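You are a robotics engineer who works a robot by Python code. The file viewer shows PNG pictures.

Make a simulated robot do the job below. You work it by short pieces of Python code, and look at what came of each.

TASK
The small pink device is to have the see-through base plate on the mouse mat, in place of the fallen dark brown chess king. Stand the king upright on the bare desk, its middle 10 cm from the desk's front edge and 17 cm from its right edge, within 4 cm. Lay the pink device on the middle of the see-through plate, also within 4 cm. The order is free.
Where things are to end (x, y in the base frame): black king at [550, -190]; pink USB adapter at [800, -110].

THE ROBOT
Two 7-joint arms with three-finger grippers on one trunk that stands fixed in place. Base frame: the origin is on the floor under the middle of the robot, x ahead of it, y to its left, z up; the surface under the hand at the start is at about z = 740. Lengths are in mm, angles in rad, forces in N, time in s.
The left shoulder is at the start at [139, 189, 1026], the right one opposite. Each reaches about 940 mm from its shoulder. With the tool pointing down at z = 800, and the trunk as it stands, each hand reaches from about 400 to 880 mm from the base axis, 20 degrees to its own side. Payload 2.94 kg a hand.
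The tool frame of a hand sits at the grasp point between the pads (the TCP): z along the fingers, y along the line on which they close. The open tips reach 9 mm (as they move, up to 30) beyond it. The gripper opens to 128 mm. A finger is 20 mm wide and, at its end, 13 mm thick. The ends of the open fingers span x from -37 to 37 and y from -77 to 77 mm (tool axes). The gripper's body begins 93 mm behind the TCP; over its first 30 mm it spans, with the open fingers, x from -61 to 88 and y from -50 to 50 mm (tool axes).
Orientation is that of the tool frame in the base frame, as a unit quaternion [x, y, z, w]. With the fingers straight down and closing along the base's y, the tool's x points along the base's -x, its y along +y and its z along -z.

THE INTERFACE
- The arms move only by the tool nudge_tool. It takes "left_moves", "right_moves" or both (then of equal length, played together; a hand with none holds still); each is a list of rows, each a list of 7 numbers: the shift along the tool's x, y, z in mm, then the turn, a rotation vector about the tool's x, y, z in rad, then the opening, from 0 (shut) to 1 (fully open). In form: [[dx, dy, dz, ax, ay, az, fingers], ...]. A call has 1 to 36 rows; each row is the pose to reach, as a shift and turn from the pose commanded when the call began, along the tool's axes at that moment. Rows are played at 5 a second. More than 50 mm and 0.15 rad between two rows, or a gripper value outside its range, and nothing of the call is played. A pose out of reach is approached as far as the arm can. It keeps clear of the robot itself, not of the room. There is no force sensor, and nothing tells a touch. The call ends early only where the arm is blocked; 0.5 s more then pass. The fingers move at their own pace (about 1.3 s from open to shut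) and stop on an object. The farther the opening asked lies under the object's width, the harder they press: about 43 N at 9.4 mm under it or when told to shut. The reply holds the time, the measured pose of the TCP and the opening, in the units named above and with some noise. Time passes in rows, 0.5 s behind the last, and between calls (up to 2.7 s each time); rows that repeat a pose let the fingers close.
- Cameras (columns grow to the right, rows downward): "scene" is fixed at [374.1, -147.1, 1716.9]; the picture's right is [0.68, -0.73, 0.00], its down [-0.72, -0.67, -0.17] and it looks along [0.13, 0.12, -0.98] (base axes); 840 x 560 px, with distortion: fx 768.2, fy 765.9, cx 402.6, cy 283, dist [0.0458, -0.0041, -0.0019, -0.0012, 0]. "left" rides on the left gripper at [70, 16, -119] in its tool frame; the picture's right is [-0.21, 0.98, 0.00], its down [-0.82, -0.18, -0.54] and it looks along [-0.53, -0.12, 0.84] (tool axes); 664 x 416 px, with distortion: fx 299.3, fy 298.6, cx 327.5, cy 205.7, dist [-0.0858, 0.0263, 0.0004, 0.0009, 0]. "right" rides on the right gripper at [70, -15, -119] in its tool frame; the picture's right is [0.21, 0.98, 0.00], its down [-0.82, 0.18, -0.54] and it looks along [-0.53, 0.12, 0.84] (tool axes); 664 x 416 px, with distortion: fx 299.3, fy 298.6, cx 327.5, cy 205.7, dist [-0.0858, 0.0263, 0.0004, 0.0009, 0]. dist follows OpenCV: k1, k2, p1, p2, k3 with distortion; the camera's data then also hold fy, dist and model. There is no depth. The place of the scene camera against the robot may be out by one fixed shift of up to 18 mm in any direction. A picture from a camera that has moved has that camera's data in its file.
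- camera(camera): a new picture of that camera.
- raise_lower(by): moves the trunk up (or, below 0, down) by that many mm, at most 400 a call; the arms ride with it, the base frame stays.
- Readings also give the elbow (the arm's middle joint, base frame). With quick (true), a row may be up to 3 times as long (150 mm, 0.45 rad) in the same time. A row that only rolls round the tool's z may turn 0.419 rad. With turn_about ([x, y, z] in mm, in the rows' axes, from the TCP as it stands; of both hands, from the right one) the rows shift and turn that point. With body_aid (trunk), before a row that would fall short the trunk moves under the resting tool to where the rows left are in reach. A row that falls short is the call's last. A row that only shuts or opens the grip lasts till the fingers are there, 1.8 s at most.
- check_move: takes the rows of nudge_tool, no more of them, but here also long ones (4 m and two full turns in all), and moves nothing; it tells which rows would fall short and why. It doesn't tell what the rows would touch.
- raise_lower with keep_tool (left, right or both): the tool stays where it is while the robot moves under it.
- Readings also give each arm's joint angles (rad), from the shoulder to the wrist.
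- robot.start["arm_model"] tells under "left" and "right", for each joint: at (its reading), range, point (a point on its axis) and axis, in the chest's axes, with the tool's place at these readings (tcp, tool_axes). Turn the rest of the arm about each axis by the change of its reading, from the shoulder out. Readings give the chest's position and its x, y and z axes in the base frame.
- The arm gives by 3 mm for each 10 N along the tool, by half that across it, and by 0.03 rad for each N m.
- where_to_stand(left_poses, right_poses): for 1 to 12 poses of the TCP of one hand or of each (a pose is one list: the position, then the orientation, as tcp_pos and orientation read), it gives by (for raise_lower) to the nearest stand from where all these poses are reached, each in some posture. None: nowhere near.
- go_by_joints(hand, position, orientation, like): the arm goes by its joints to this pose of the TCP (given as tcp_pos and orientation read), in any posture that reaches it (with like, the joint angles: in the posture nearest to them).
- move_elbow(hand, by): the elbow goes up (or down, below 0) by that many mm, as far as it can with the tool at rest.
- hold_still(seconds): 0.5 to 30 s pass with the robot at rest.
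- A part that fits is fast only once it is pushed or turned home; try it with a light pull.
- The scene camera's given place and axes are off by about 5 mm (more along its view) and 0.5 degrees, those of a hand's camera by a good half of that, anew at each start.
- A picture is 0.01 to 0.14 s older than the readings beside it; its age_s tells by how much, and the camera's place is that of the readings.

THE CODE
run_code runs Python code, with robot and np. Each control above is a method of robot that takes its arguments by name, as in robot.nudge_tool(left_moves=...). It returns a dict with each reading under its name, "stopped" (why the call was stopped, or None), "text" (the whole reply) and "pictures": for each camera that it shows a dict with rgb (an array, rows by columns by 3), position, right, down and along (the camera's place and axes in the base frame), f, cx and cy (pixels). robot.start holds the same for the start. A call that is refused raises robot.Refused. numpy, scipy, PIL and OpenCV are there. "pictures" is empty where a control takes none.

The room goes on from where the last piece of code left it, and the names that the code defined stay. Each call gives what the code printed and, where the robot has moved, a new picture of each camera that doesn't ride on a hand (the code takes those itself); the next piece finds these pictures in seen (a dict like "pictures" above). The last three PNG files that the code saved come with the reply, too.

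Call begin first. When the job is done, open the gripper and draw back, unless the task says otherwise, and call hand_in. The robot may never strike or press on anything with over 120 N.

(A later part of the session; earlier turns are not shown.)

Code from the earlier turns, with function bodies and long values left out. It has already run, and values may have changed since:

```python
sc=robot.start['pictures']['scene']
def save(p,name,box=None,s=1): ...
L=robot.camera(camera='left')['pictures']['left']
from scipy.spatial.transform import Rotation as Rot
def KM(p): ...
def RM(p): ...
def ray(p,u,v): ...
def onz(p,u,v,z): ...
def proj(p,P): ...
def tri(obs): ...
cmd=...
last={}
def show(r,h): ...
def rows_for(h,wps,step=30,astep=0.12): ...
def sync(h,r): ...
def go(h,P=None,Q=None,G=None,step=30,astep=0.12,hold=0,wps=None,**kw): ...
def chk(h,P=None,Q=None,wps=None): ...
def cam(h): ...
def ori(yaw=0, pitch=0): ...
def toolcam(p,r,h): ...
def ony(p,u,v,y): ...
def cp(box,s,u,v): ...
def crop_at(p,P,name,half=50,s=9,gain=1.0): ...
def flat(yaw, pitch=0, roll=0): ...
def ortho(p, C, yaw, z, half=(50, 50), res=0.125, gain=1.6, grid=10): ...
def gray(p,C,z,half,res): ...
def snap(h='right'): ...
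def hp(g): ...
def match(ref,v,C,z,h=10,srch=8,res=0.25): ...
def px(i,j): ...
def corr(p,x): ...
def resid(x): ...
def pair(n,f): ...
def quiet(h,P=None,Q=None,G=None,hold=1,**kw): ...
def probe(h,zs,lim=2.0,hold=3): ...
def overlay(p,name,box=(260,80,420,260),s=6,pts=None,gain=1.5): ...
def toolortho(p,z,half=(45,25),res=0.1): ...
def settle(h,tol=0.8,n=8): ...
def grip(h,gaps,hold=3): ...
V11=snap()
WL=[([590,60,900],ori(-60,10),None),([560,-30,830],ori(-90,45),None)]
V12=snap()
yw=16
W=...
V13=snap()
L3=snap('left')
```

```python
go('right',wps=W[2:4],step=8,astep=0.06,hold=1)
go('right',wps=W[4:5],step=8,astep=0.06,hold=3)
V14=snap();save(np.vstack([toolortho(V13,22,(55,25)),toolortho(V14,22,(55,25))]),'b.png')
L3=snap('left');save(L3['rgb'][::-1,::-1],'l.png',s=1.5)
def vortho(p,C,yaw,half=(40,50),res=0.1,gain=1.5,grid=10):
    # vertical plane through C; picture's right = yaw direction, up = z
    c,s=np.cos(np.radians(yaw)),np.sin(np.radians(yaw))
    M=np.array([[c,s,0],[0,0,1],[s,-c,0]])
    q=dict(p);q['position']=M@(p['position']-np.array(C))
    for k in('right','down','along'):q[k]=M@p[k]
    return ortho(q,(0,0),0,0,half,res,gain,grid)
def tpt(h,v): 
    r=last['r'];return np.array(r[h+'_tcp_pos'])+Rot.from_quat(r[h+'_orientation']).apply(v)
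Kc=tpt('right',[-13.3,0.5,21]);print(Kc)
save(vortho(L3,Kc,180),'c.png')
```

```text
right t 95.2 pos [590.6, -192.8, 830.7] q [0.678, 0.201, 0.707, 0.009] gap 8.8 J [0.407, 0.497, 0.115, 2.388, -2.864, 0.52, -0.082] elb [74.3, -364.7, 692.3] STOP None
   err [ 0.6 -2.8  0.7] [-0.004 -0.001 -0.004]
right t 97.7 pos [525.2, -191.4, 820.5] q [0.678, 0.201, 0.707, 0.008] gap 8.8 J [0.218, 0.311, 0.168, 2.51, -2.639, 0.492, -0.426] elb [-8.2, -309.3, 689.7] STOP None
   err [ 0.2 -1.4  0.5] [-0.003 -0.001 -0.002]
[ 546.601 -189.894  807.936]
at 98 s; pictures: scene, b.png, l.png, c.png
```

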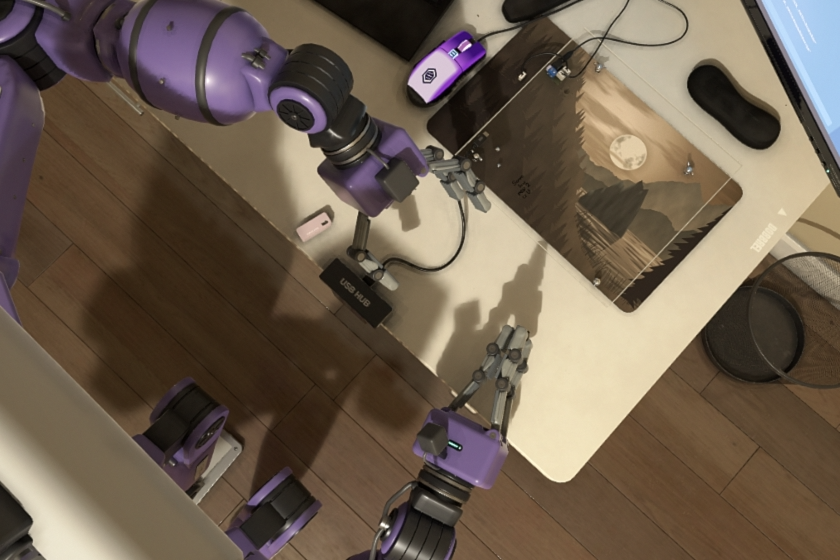

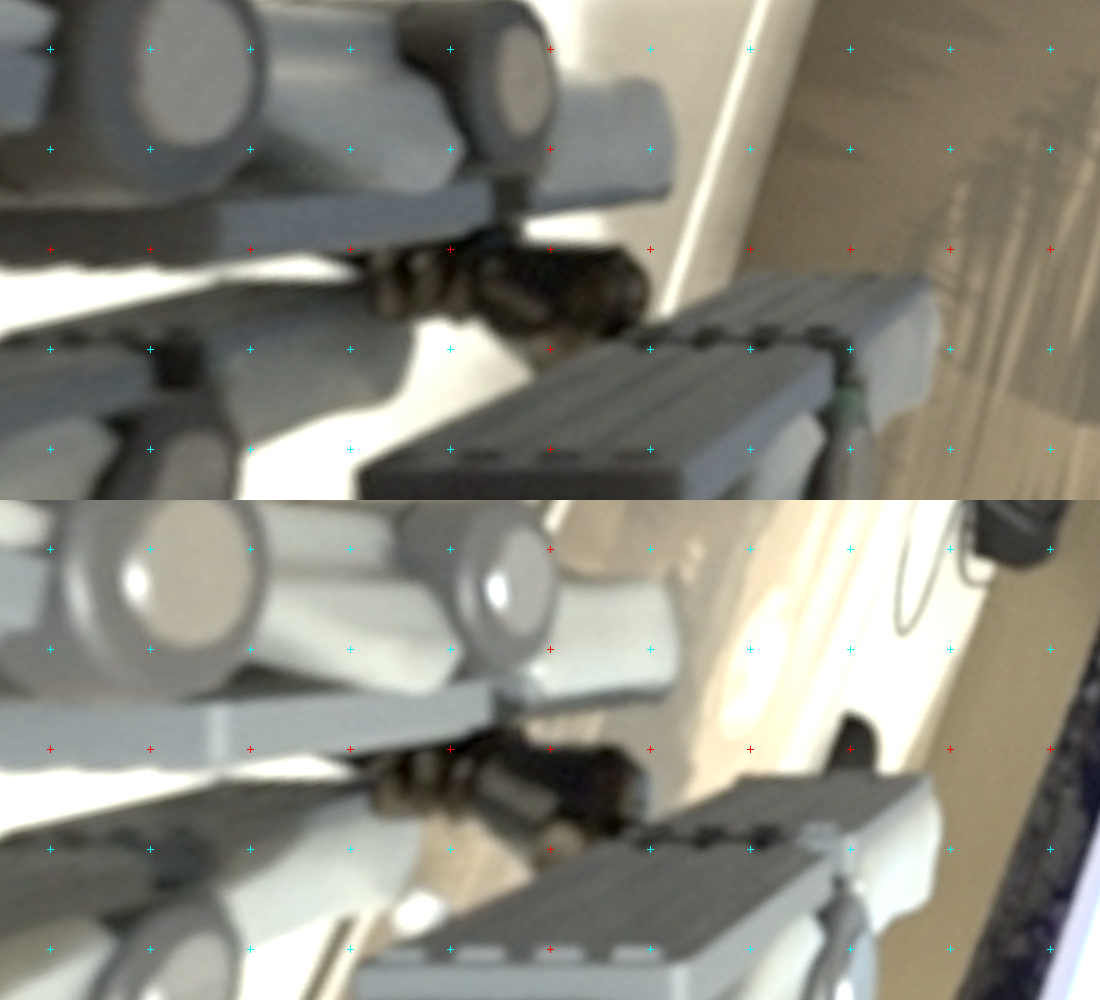

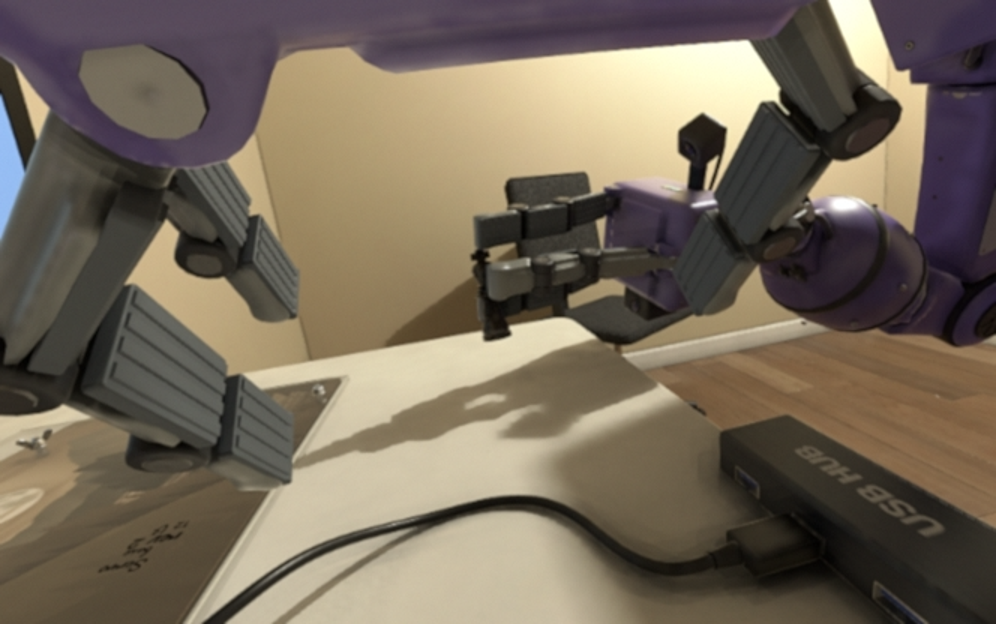

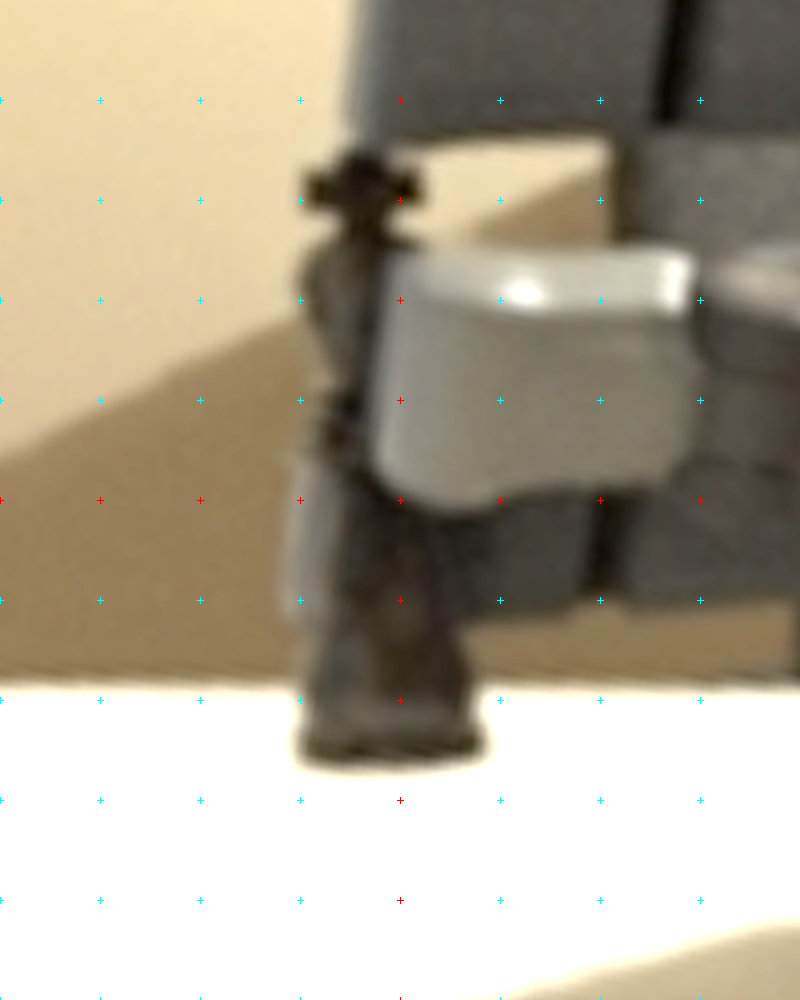

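```python
for z in (800,850,900): print(z,onz(sc,745,3,z),onz(sc,838,185,z))
for (u,v) in [(95,528),(130,548),(5,618),(410,575)]: print([onz(L,u/1.5,v/1.5,z).round() for z in (820,860)])
chk('left',[650,-60,830],ori(-130,45))
go('left',[650,-60,830],ori(-130,45),step=15,astep=0.08,hold=3)
L4=snap('left');save(L4['rgb'][::-1,::-1],'l.png',s=1.5)
d=Kc-L4['position'];az=np.degrees(np.arctan2(d[1],d[0]));d3=Kc-L3['position'];az3=np.degrees(np.arctan2(d3[1],d3[0]));print(az3,az)
save(np.hstack([vortho(L3,Kc,az3-90,(25,50),gain=1.1),vortho(L4,Kc,az-90,(25,50),gain=1.1)]),'c.png')
```

```text
800 [1054.736 -110.62   800.   ] [ 943.177 -345.123  800.   ]
850 [1017.619 -112.609  850.   ] [ 912.144 -334.325  850.   ]
900 [ 980.503 -114.598  900.   ] [ 881.111 -323.526  900.   ]
[array([ 959., -398.,  820.]), array([ 905., -317.,  860.])]
[array([1006., -385.,  820.]), array([ 945., -306.,  860.])]
[array([1143., -708.,  820.]), array([1062., -583.,  860.])]
[array([1123.,  -57.,  820.]), array([1045.,  -25.,  860.])]
every row is in reach
left t 100.2 pos [650.7, -61.3, 828.2] q [0.838, 0.388, -0.349, 0.16] gap 127.8 J [1.894, 0.688, -0.871, 1.065, 1.991, -1.686, -1.445] elb [488.5, 264.6, 950.5] STOP None
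   err [ 0.7 -1.3 -1.8] [-0.     0.004 -0.007]
-95.51114149509122 -132.31549259258816
at 100 s; pictures: scene, l.png, c.png
```

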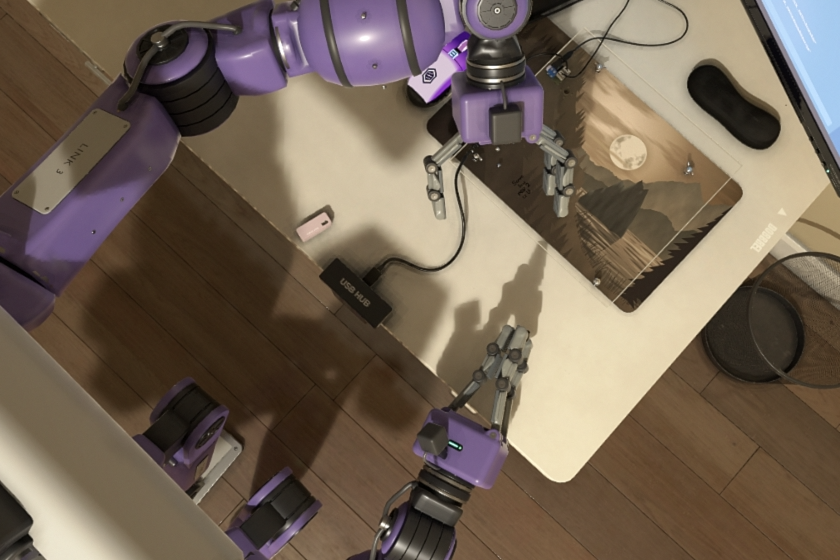

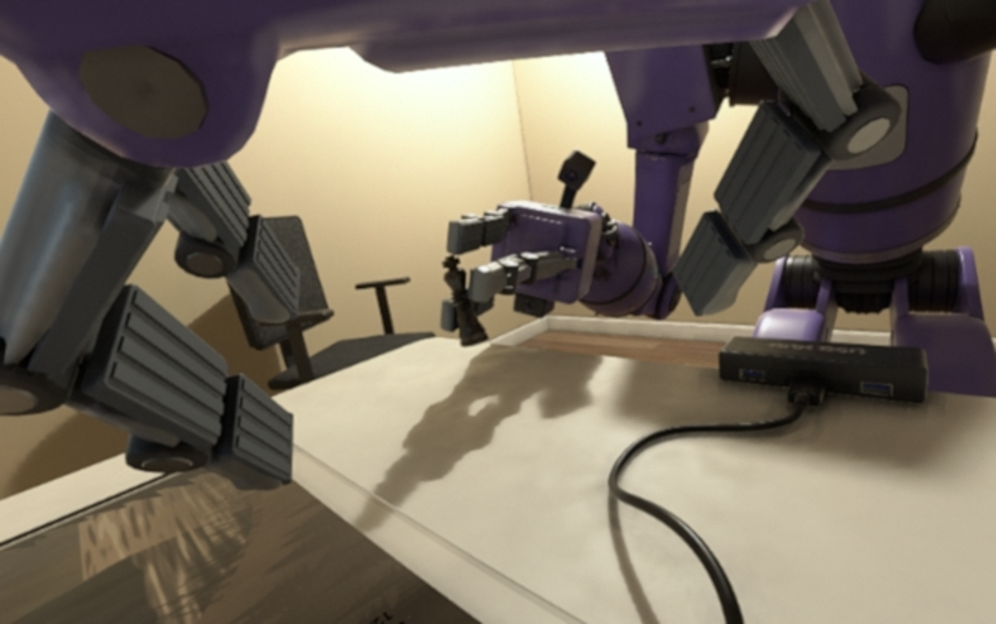

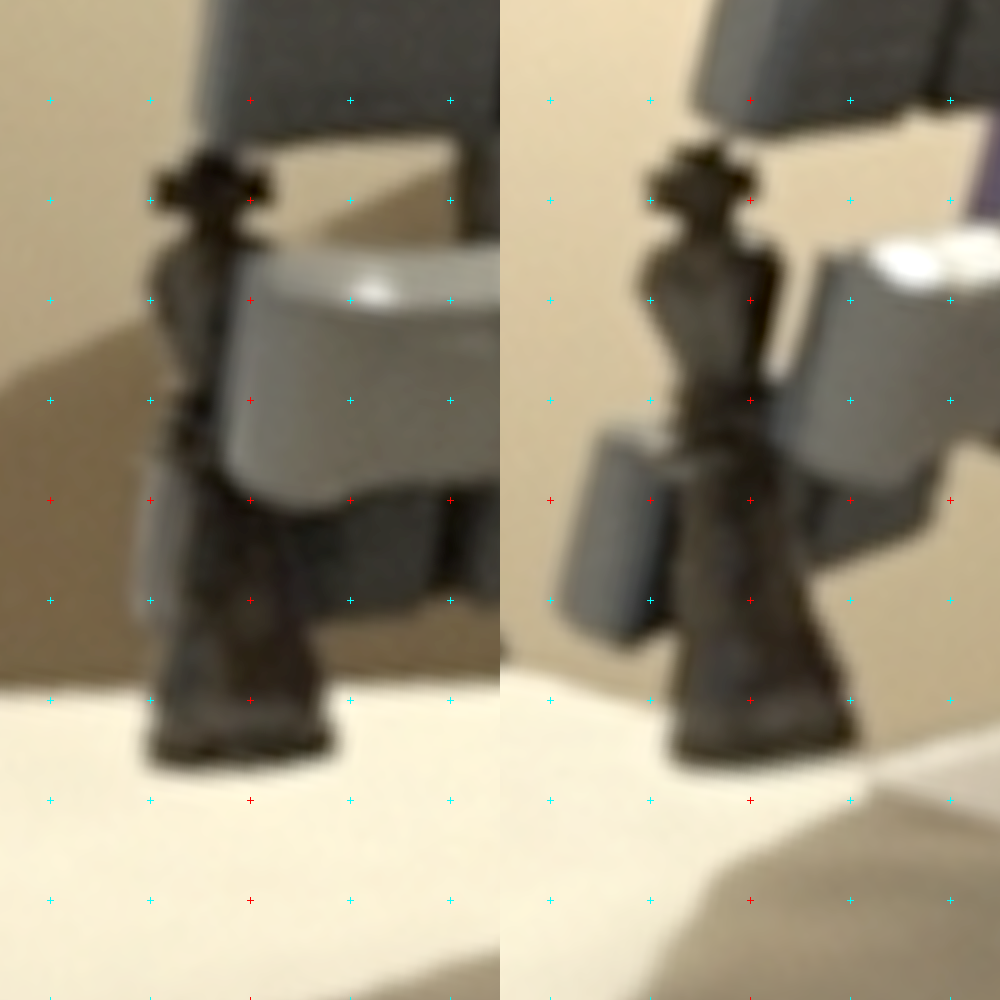

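```python
r=robot.raise_lower(by=70,keep_tool='both');print(r['text'])
```

```text
t: 102.0
left_tcp_pos: [650.2, -61.4, 828.0]
left_orientation: [0.838, 0.389, -0.348, 0.161]
left_finger_gap: 127.8
left_joint angles: [1.803, 0.604, -0.944, 0.906, 1.976, -1.635, -1.602]
left_elbow: [470.2, 244.4, 1002.3]
right_tcp_pos: [525.7, -190.3, 819.4]
right_orientation: [0.679, 0.201, 0.706, 0.008]
right_finger_gap: 8.8
right_joint angles: [0.14, 0.34, 0.059, 2.311, -2.601, 0.262, -0.513]
right_elbow: [-30.2, -319.3, 764.4]
trunk travel left (down, up): [-301.0, 247.0]
chest position: [72.3, 0.3, 1099.1]
chest axes: [[0.8242, 0.0, -0.5663], [0.0, 1.0, 0.0], [0.5663, 0.0, 0.8242]]
at 102 s; pictures: scene
```

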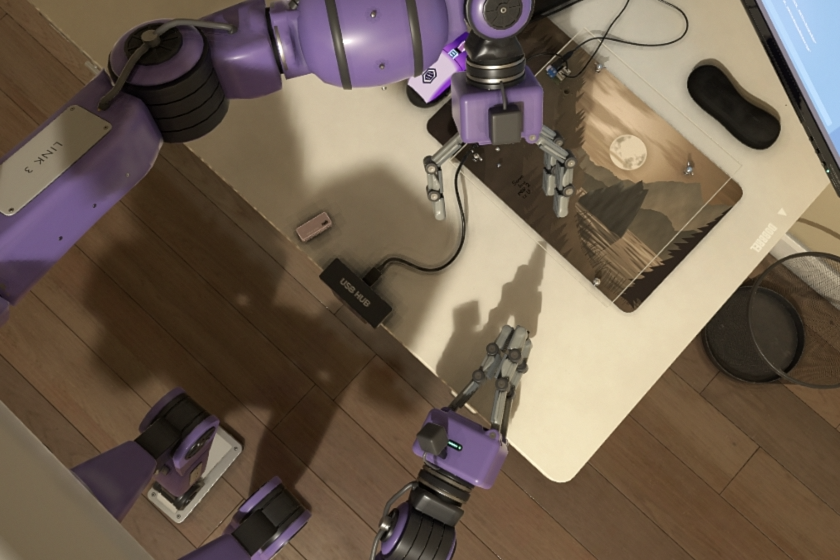

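```python
QS=flat(16,-0.5,-22.3)
kb=np.array([-13.3,0.5,22])-31*np.array([np.cos(np.radians(22.3)),np.sin(np.radians(22.3)),0])
PS=np.array([544,-190,740])-QS.apply(kb);print(PS)
for c in [(-61,50,-93),(-61,-50,-93),(-61,0,-93),(-45,50,-93),(-37,4.5,28),(-38,17,-40),(-10,-50,-93),(-10,-45,-40)]: print(c,PS+QS.apply(c))
chk('right',wps=[(PS+[0,0,30],QS,None),(PS,QS,None),(PS+QS.apply([0,0,-30]),QS,None),(PS+QS.apply([0,0,-30])+[0,0,100],QS,None)])
go('right',PS+[0,0,30],QS,step=4,astep=0.02,hold=3)
go('right',PS+[0,0,12],QS,step=3,hold=4)
L4=snap('left');save(L4['rgb'][::-1,::-1],'l.png',s=1.5)
Kc=tpt('right',[-13.3,0.5,22]);save(vortho(L4,Kc,az-90,(40,55),gain=1.1),'c.png')
```

```text
[ 520.973 -190.872  782.922]
(-61, 50, -93) [ 451.024 -283.133  744.647]
(-61, -50, -93) [ 425.84  -194.105  706.703]
(-61, 0, -93) [ 438.432 -238.619  725.675]
(-45, 50, -93) [ 449.227 -277.333  759.45 ]
(-37, 4.5, 28) [ 553.177 -200.574  750.642]
(-38, 17, -40) [ 491.074 -230.808  753.867]
(-10, -50, -93) [ 420.11  -175.616  753.887]
(-10, -45, -40) [ 472.315 -165.459  756.246]
every row is in reach
right t 103.6 pos [520.9, -191.9, 810.4] q [0.666, 0.23, 0.708, 0.04] gap 8.8 J [0.124, 0.323, 0.059, 2.293, -2.492, 0.23, -0.726] elb [-37.8, -312.3, 763.3] STOP None
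   err [-0.073 -1.028 -2.522] [-0.     0.002 -0.003]
right t 105.7 pos [520.2, -191.7, 793.9] q [0.666, 0.23, 0.708, 0.04] gap 8.8 J [0.115, 0.347, 0.03, 2.244, -2.478, 0.164, -0.74] elb [-39.1, -321.8, 768.5] STOP None
   err [-0.773 -0.828 -1.022] [-0.     0.002 -0.003]
at 106 s; pictures: scene, l.png, c.png
```

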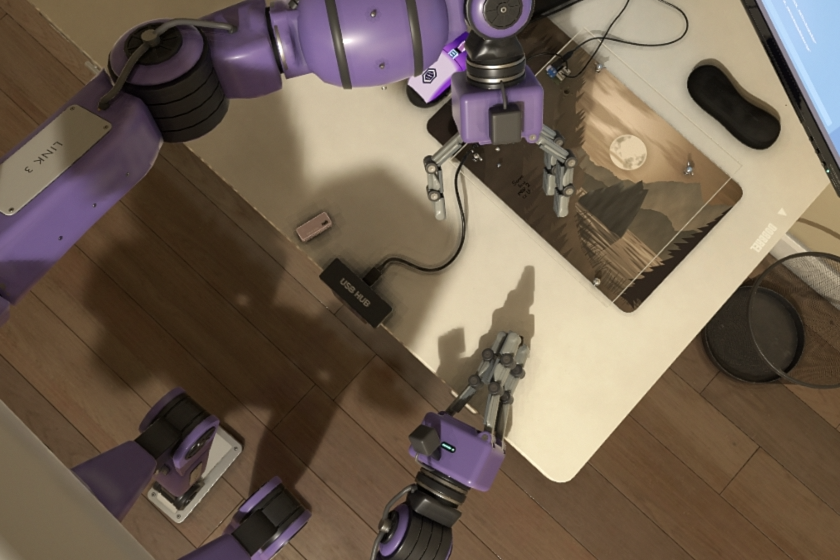

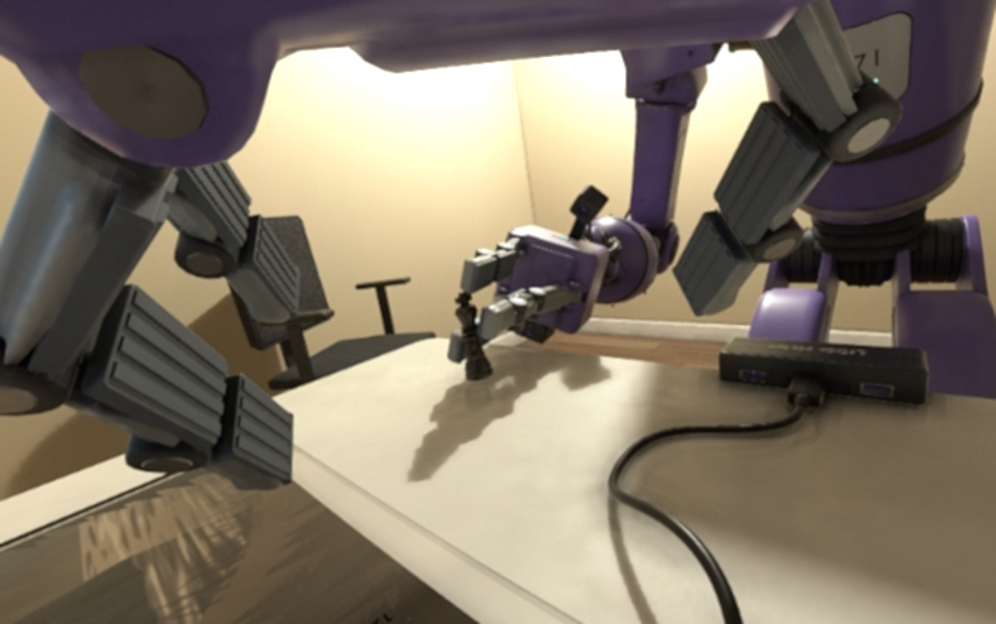

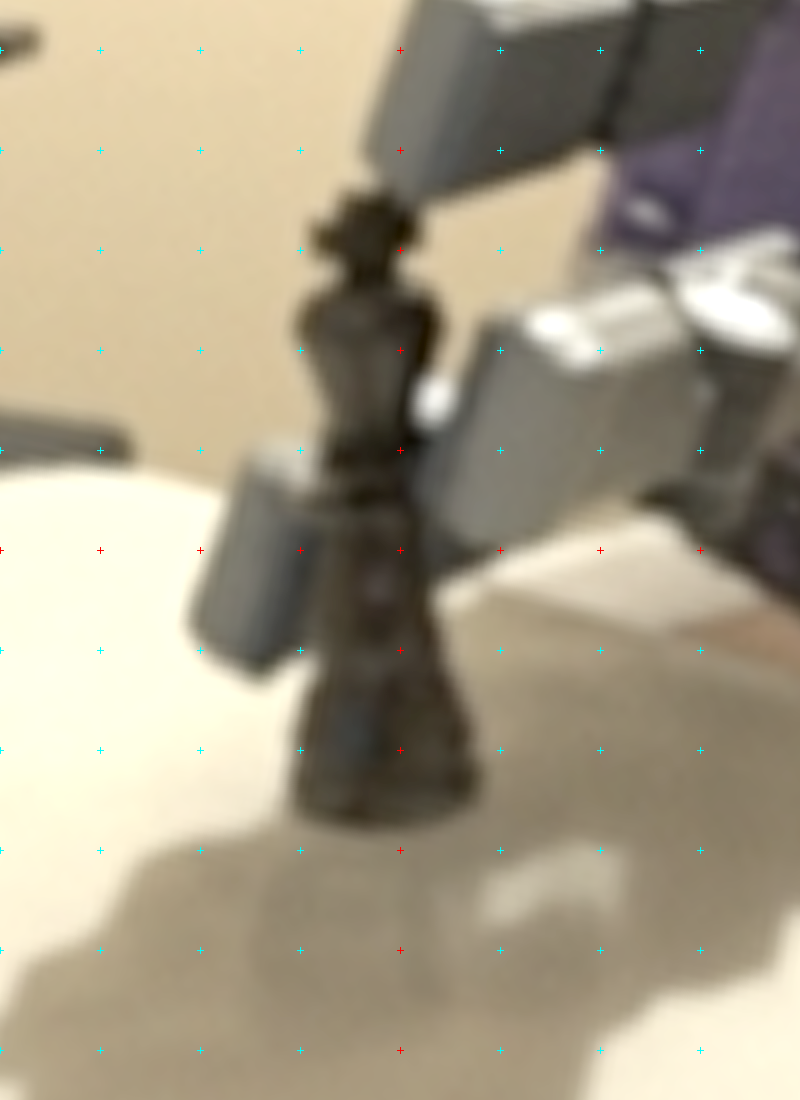

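```python
QS=flat(16,-0.7,-24)
kb=np.array([-13.3,0.5,22])-31*np.array([np.cos(np.radians(24)),np.sin(np.radians(24)),0])
PS=np.array([544,-190,740])-QS.apply(kb);print(PS)
ims=[]
for dz in (7,4,2,1,0):
    r=quiet('right',PS+[0,0,dz],QS,hold=4,step=2,astep=0.01)
    print(dz,r['right_tcp_pos'],np.array(r['right_tcp_pos'])-cmd['right'][0],r['right_orientation'],r['right_finger_gap'])
    p=cam('left');ims.append(vortho(p,[544,-190,770],az-90,(18,50),res=0.125,gain=1.1))
    if r['right_tcp_pos'][2]-cmd['right'][0][2]>1.8:break
save(np.hstack(ims),'c.png')
```

```text
[ 520.732 -190.569  782.675]
7 [521.3, -191.6, 787.8] [ 0.568 -1.031 -1.875] [0.66, 0.239, 0.71, 0.05] 8.8
4 [519.9, -191.9, 786.4] [-0.832 -1.331 -0.275] [0.66, 0.239, 0.71, 0.05] 8.8
2 [519.9, -191.4, 784.7] [-0.832 -0.831  0.025] [0.66, 0.239, 0.71, 0.05] 8.8
1 [520.5, -190.5, 784.2] [-0.232  0.069  0.525] [0.66, 0.239, 0.71, 0.05] 8.8
0 [521.0, -191.8, 781.1] [ 0.268 -1.231 -1.575] [0.66, 0.239, 0.71, 0.05] 8.8
at 112 s; pictures: scene, c.png
```

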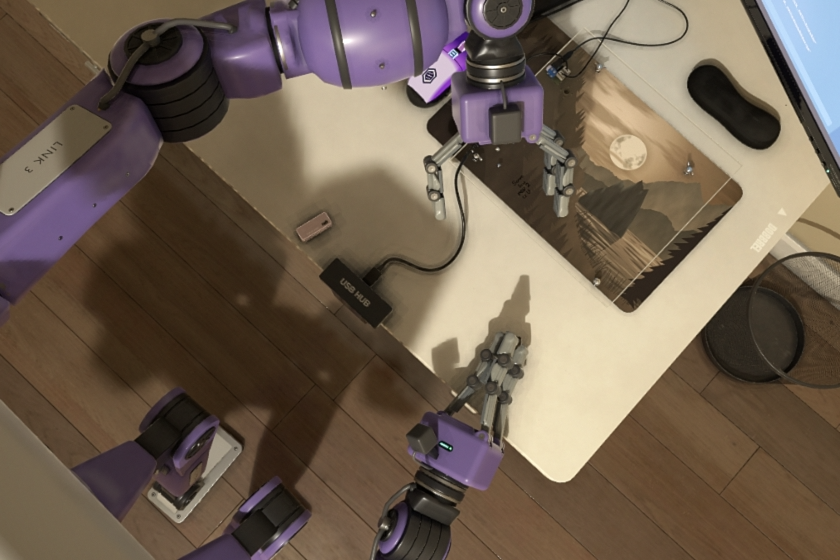

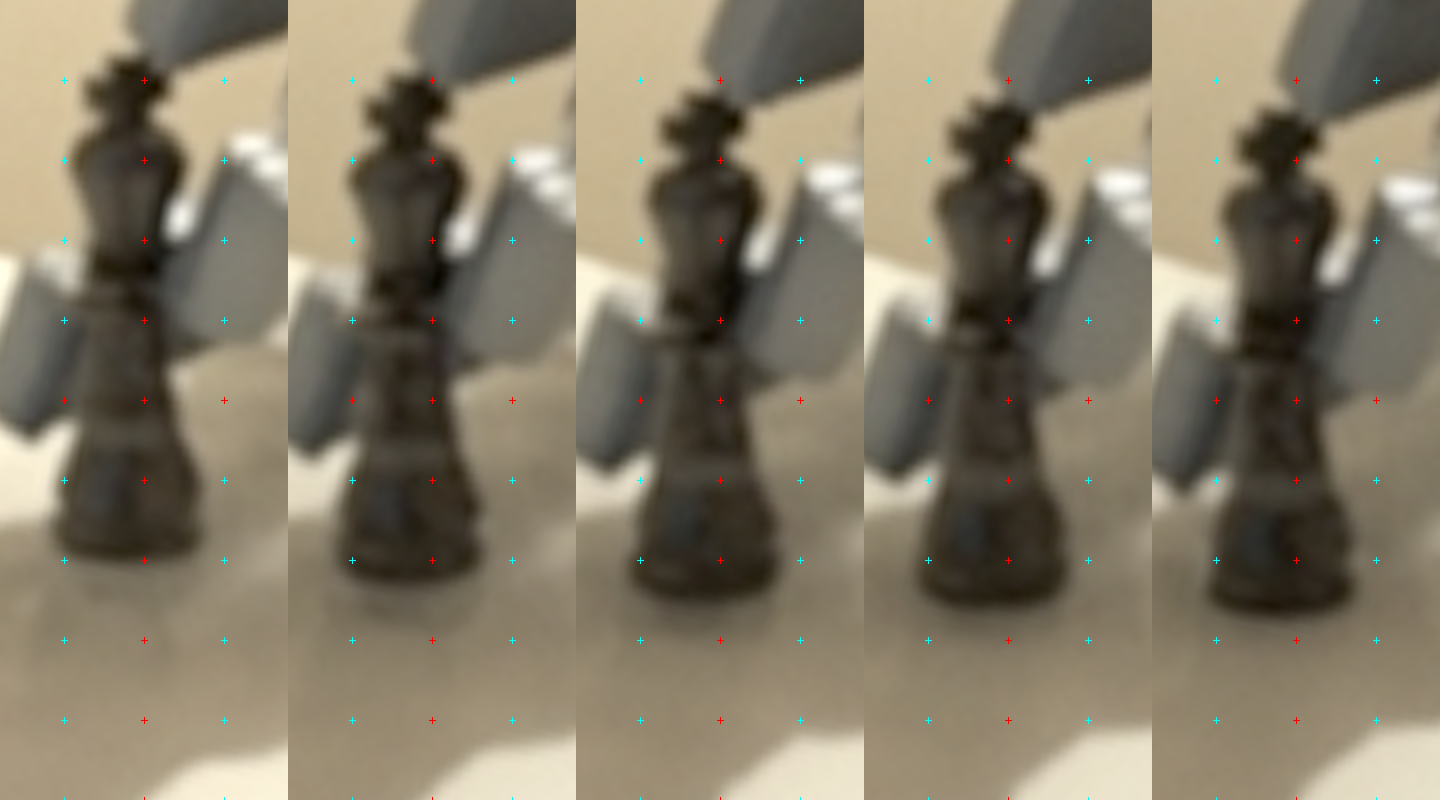

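```python
ims=[ims[-1]]
for dz in (-1,-2,-3,-4):
    r=quiet('right',PS+[0,0,dz],QS,hold=6,step=2,astep=0.01)
    print(dz,r['right_tcp_pos'],np.array(r['right_tcp_pos'])-cmd['right'][0],r['right_orientation'],r['right_finger_gap'])
    p=cam('left');ims.append(vortho(p,[544,-190,770],az-90,(18,50),res=0.125,gain=1.1))
    if r['right_tcp_pos'][2]-cmd['right'][0][2]>0.7:break
save(np.hstack(ims),'c.png')
```

```text
-1 [521.0, -191.8, 780.7] [ 0.268 -1.231 -0.975] [0.659, 0.24, 0.711, 0.051] 8.8
-2 [521.4, -192.2, 780.7] [ 0.668 -1.631  0.025] [0.659, 0.24, 0.711, 0.05] 8.8
-3 [521.3, -192.2, 780.6] [ 0.568 -1.631  0.925] [0.658, 0.238, 0.712, 0.051] 8.8
at 116 s; pictures: scene, c.png
```

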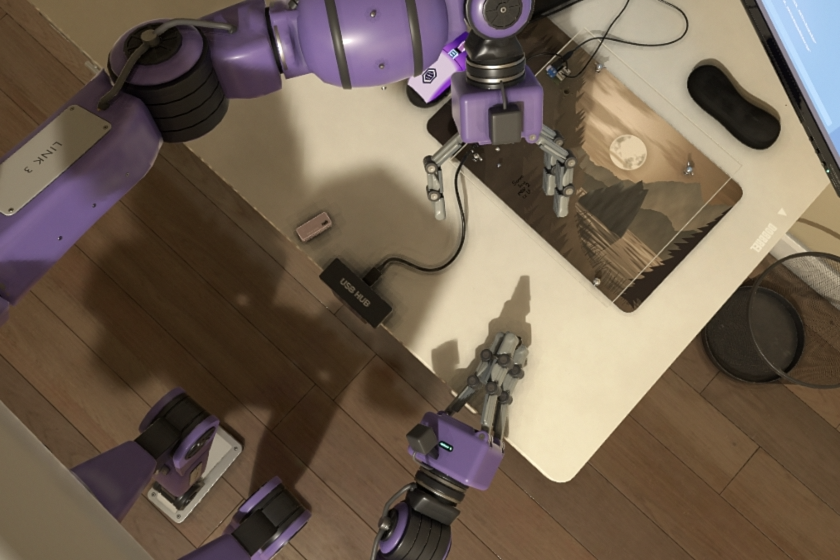

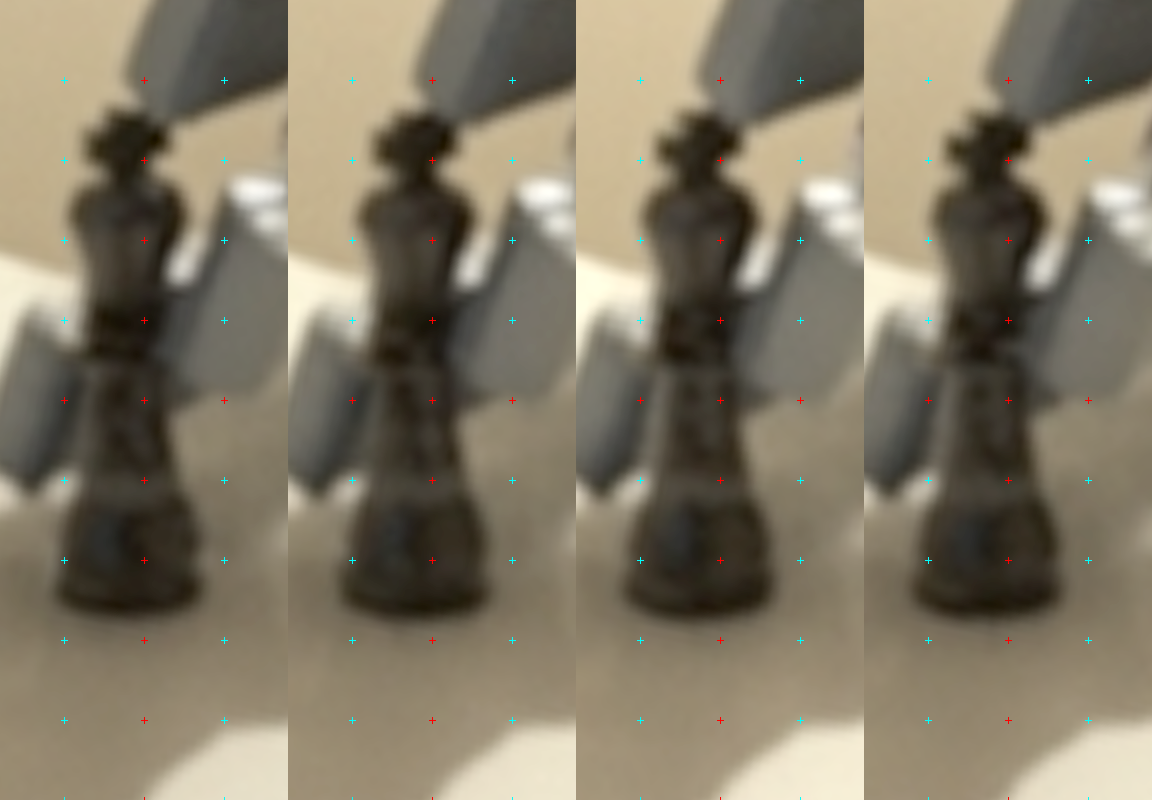

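```python
r=quiet('right',[521.2,-191.8,780.6],hold=4);show(r,'right')
grip('right',[9,9,12.5,12.5,16,20,25,32,40,46],hold=3)
L5=snap('left');save(L5['rgb'][::-1,::-1],'l.png',s=1.5)
save(vortho(L5,[544,-190,770],az-90,(50,50),res=0.125,gain=1.1),'c.png')
V15=snap();save(V15,'r.png',s=1.5)
```

```text
right t 117.4 pos [521.0, -192.1, 781.3] q [0.659, 0.24, 0.711, 0.051] gap 8.8 J [0.115, 0.372, 0.002, 2.204, -2.482, 0.099, -0.764] elb [-37.5, -328.4, 771.3] STOP None
right t 121.2 pos [522.2, -193.0, 780.5] q [0.659, 0.24, 0.711, 0.051] gap 46.2 J [0.115, 0.375, 0.002, 2.199, -2.48, 0.094, -0.764] elb [-38.3, -330.2, 771.9] STOP None
at 121 s; pictures: scene, l.png, c.png, r.png
```

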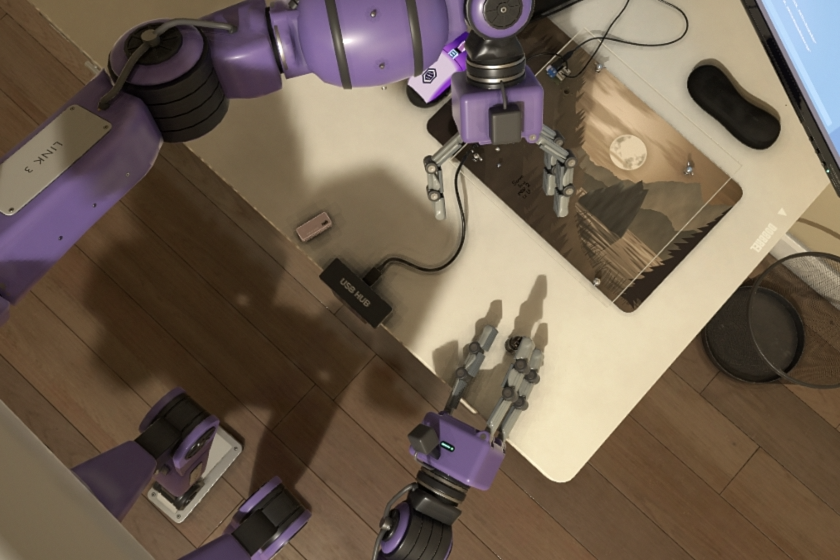

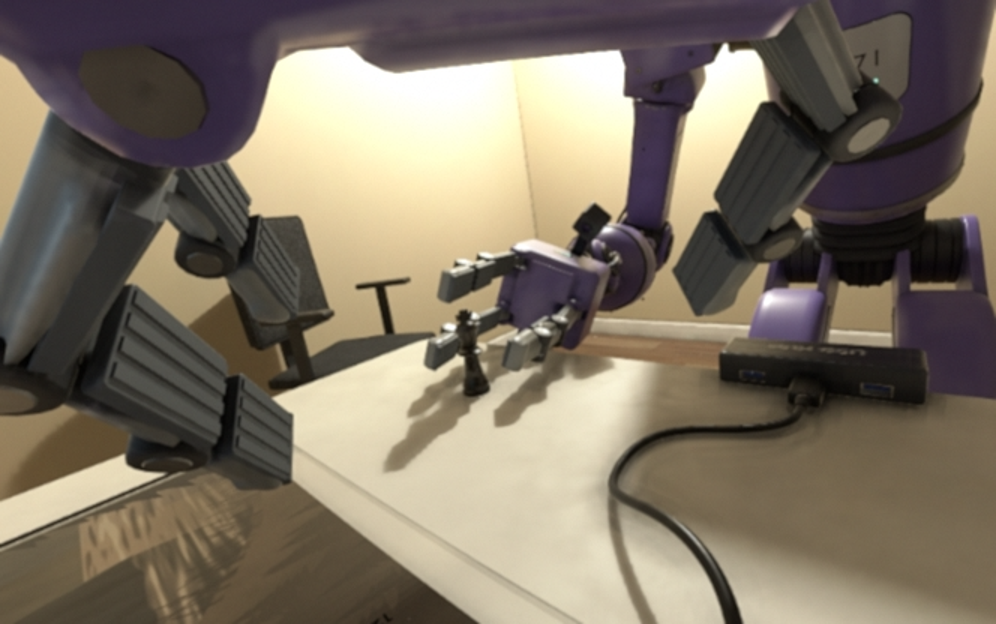

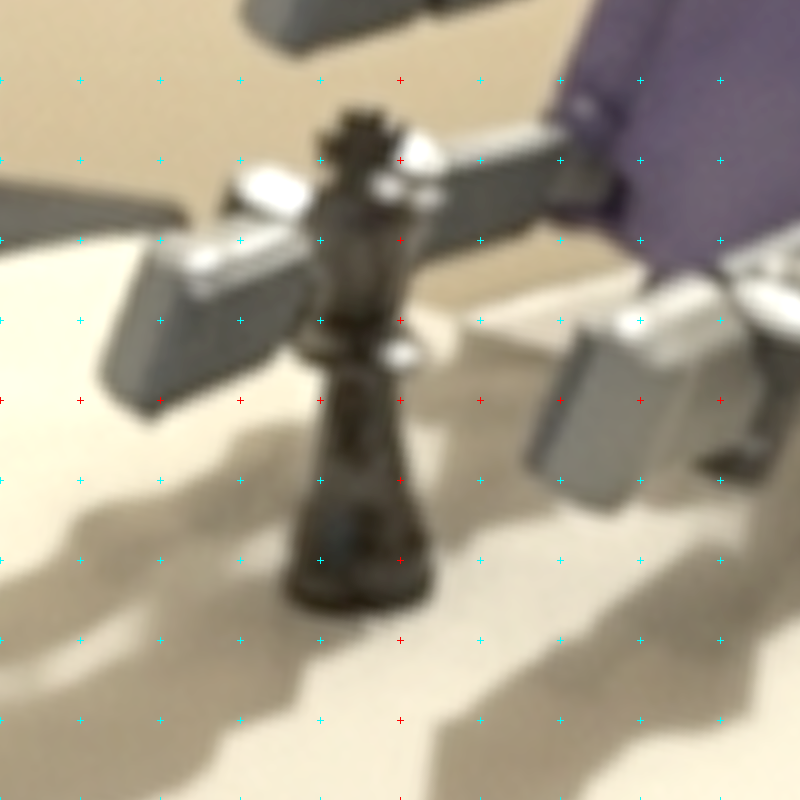

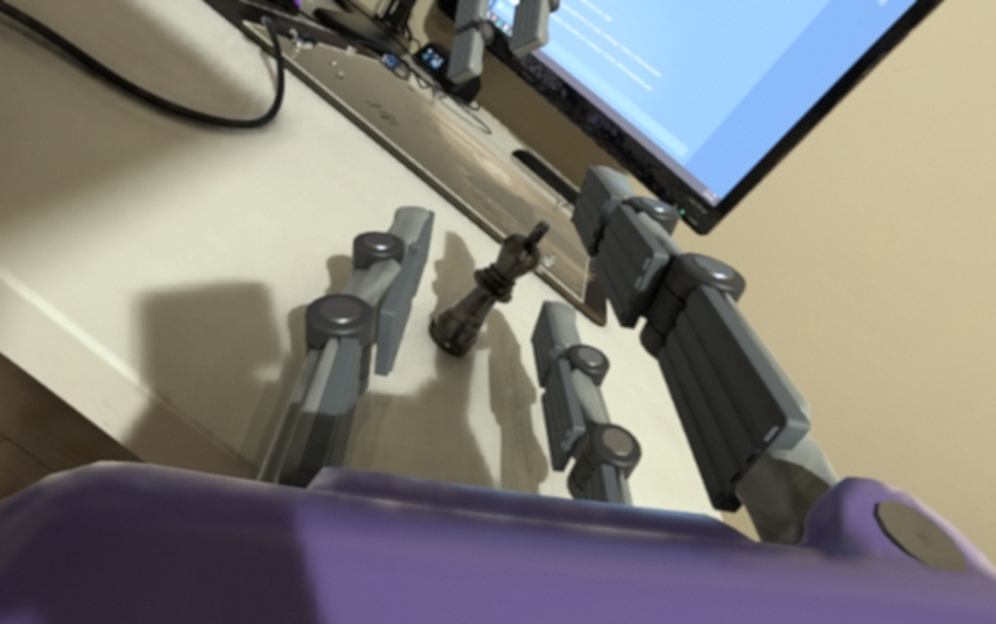

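```python
P0=cmd['right'][0].copy();back=QS.apply([0,0,-1])
W=[(P0+back*35+[0,0,6],None,None),(P0+back*40+[0,0,90],None,None)]
chk('right',wps=W)
go('right',wps=W[:1],step=5,hold=1)
go('right',wps=W[1:],step=10,hold=2)
V16=snap();save(V16,'r.png',s=1.5)
L5=snap('left');save(L5['rgb'][::-1,::-1],'l.png',s=1.5)
```

```text
every row is in reach
right t 123.1 pos [489.0, -202.3, 785.2] q [0.659, 0.24, 0.711, 0.051] gap 46.2 J [0.017, 0.414, -0.002, 2.257, -2.457, 0.042, -0.766] elb [-68.8, -343.0, 792.2] STOP None
   err [ 1.442 -0.853 -0.972] [-0.001 -0.004 -0.002]
right t 125.4 pos [484.4, -204.1, 869.6] q [0.659, 0.24, 0.711, 0.051] gap 46.2 J [0.038, 0.307, 0.155, 2.491, -2.463, 0.353, -0.719] elb [-67.7, -313.2, 778.6] STOP None
   err [ 1.648 -1.275 -0.511] [-0.001 -0.004 -0.002]
at 125 s; pictures: scene, r.png, l.png
```

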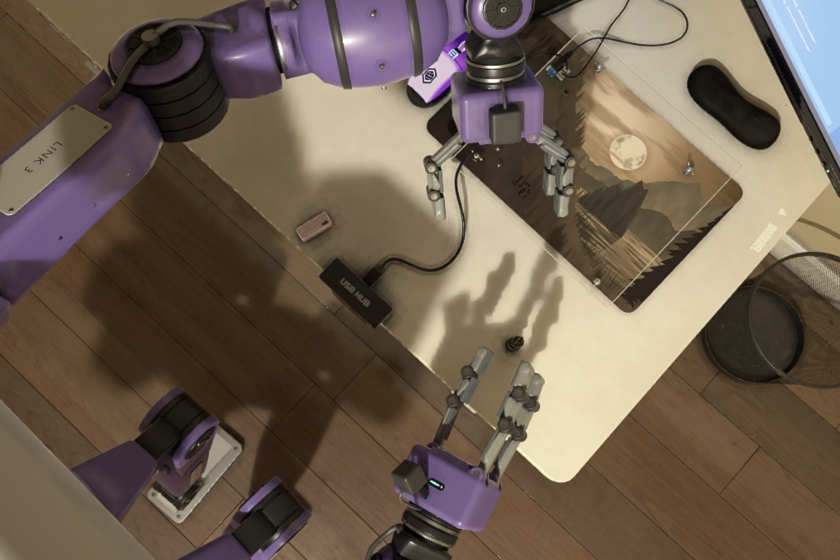

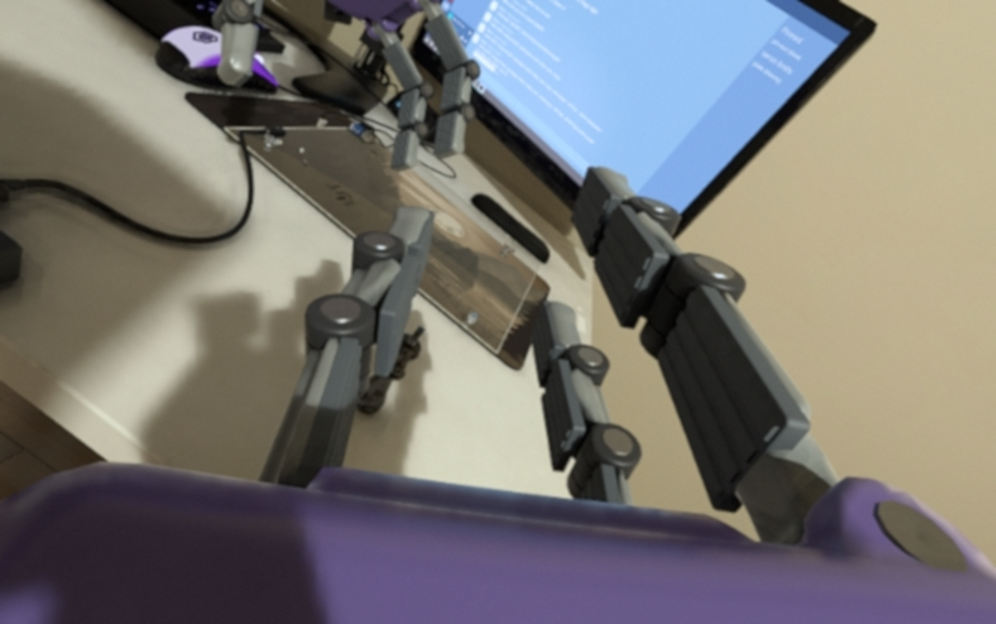

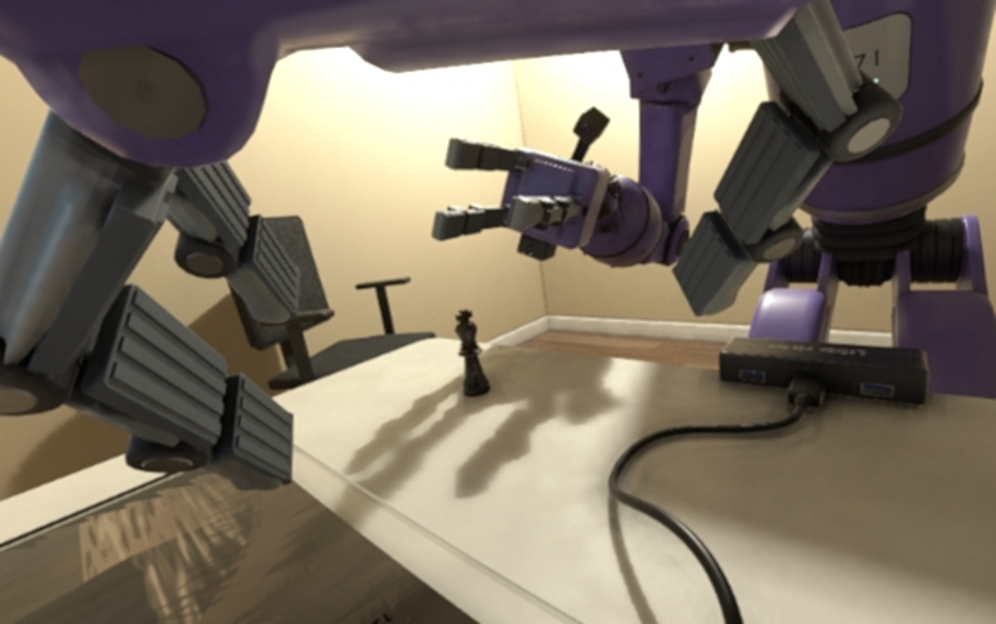

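```python
chk('right',[540,-380,930],flat(10,0,-15))
go('right',[540,-380,930],flat(10,0,-15),1.0,step=15,hold=1)
print(onz(sc,299.5,235.5,750),onz(sc,328,217,750))
for yw in (-14,-30,-45):
    print(robot.where_to_stand(left_poses=[[485,100,770,*map(float,ori(-14).as_quat())],[800,-110,782,*map(float,ori(yw).as_quat())],[800,-110,850,*map(float,ori(yw).as_quat())]])['text'])
WL=[([600,30,860],ori(-80,20),None),([490,100,840],ori(-14,0),None)]
chk('left',wps=WL)
go('left',wps=WL,step=20,astep=0.1,hold=4)
L6=snap('left');save(L6,'l.png',s=1.5)
```

```text
every row is in reach
right t 128.7 pos [540.8, -381.5, 927.9] q [0.69, 0.152, 0.707, 0.03] gap 127.7 J [0.108, 0.639, 0.574, 2.286, -2.073, 0.393, -0.476] elb [-13.8, -428.7, 822.8] STOP None
   err [ 0.8 -1.5 -2.1] [ 0.003 -0.001 -0.   ]
[453.189 107.96  750.   ] [496.009  98.182 750.   ]
by: None
by: None
by: None
every row is in reach
left t 134.0 pos [490.5, 97.1, 841.3] q [0.122, 0.993, 0.0, 0.0] gap 127.8 J [1.787, 1.187, -1.114, 2.176, 1.518, -1.592, 1.154] elb [400.9, 425.5, 1072.3] STOP None
   err [ 0.5 -2.9  1.3] [ 0.  0. -0.]
at 134 s; pictures: scene, l.png
```

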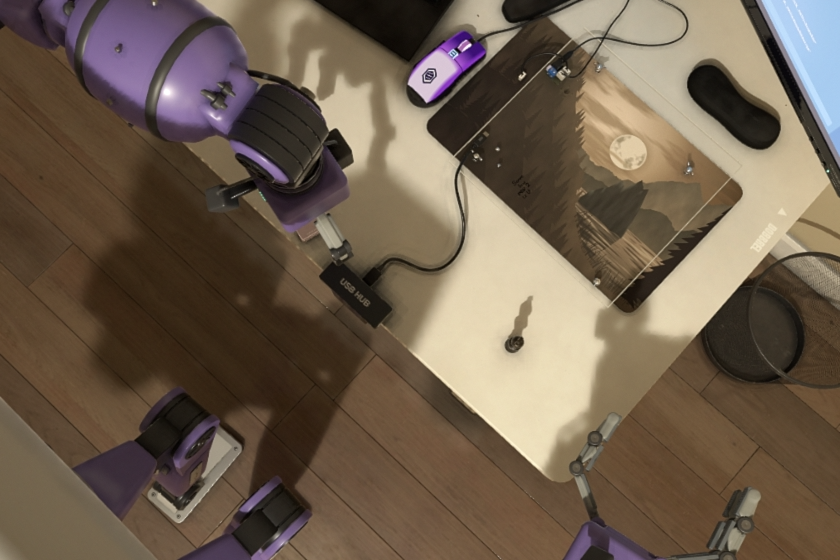

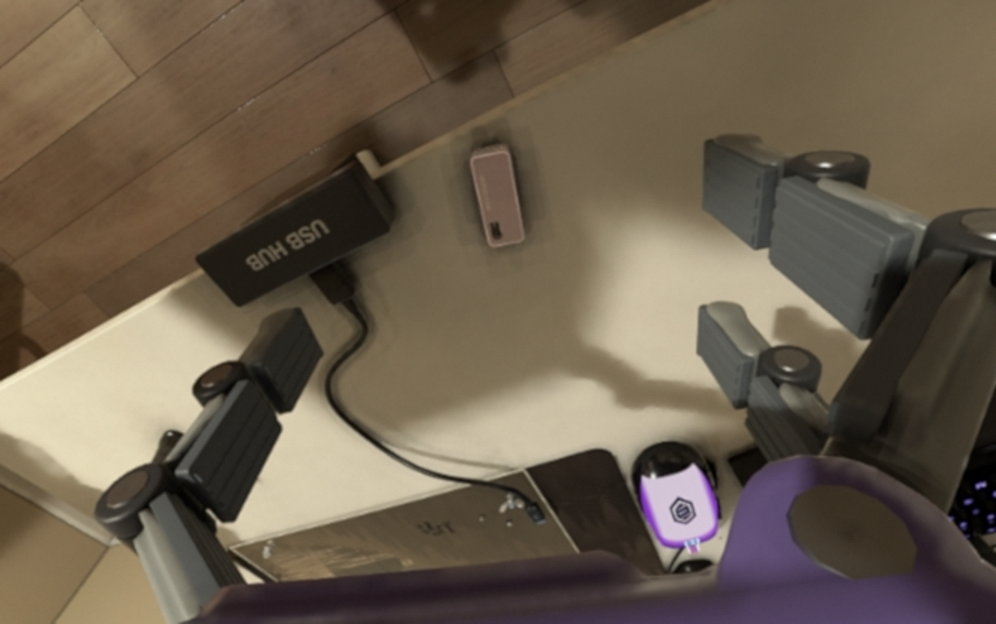

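```python
def ws(h,*poses):
    return robot.where_to_stand(**{h+'_poses':[[*map(float,P),*map(float,Q.as_quat())] for P,Q in poses]})['text']
print(ws('left',([485,100,770],ori(-14))))
for P in ([800,-110,782],[800,-110,820],[790,-100,782],[780,-95,782]):
    print(P,[ws('left',(P,ori(-30,p))) for p in (0,5,10)])
print('right',ws('right',([485,100,770],ori(-14)),([485,100,840],ori(-14)),([800,-110,782],ori(0)),([800,-110,850],ori(0))))
```

```text
by: 0.0
[800, -110, 782] ['by: None', 'by: None', 'by: -200.0']
[800, -110, 820] ['by: None', 'by: None', 'by: None']
[790, -100, 782] ['by: None', 'by: None', 'by: -200.0']
[780, -95, 782] ['by: None', 'by: -200.0', 'by: -200.0']
right by: None
at 134 s; pictures: scene
```

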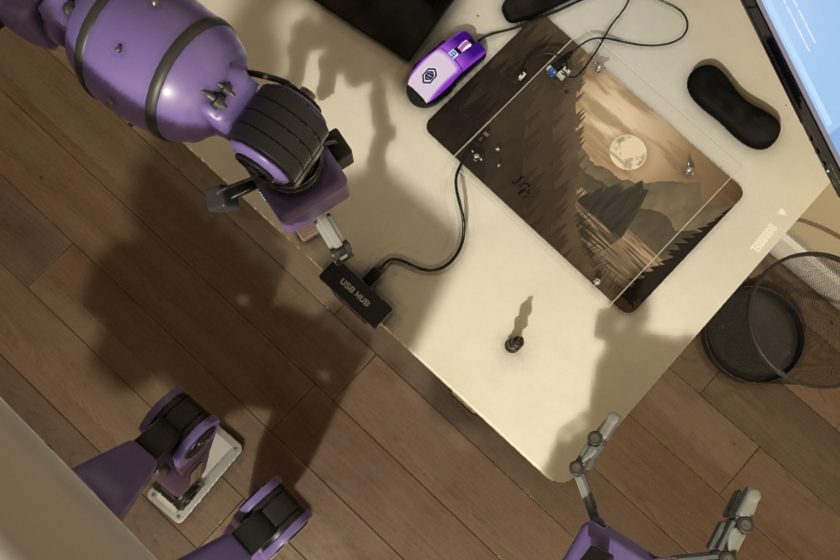

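```python
for P in ([485,100,770],[485,100,800],[485,100,840]):
    print(P,[ws('right',(P,ori(y))) for y in (-14,166)])
for P in ([800,-110,782],[800,-110,820],[800,-110,850]):
    print(P,[ws('right',(P,ori(y))) for y in (0,-30,180)])
```

```text
[485, 100, 770] ['by: -300.0', 'by: -300.0']
[485, 100, 800] ['by: -300.0', 'by: -300.0']
[485, 100, 840] ['by: -300.0', 'by: -300.0']
[800, -110, 782] ['by: None', 'by: None', 'by: None']
[800, -110, 820] ['by: None', 'by: None', 'by: None']
[800, -110, 850] ['by: None', 'by: None', 'by: None']
at 134 s; pictures: scene
```

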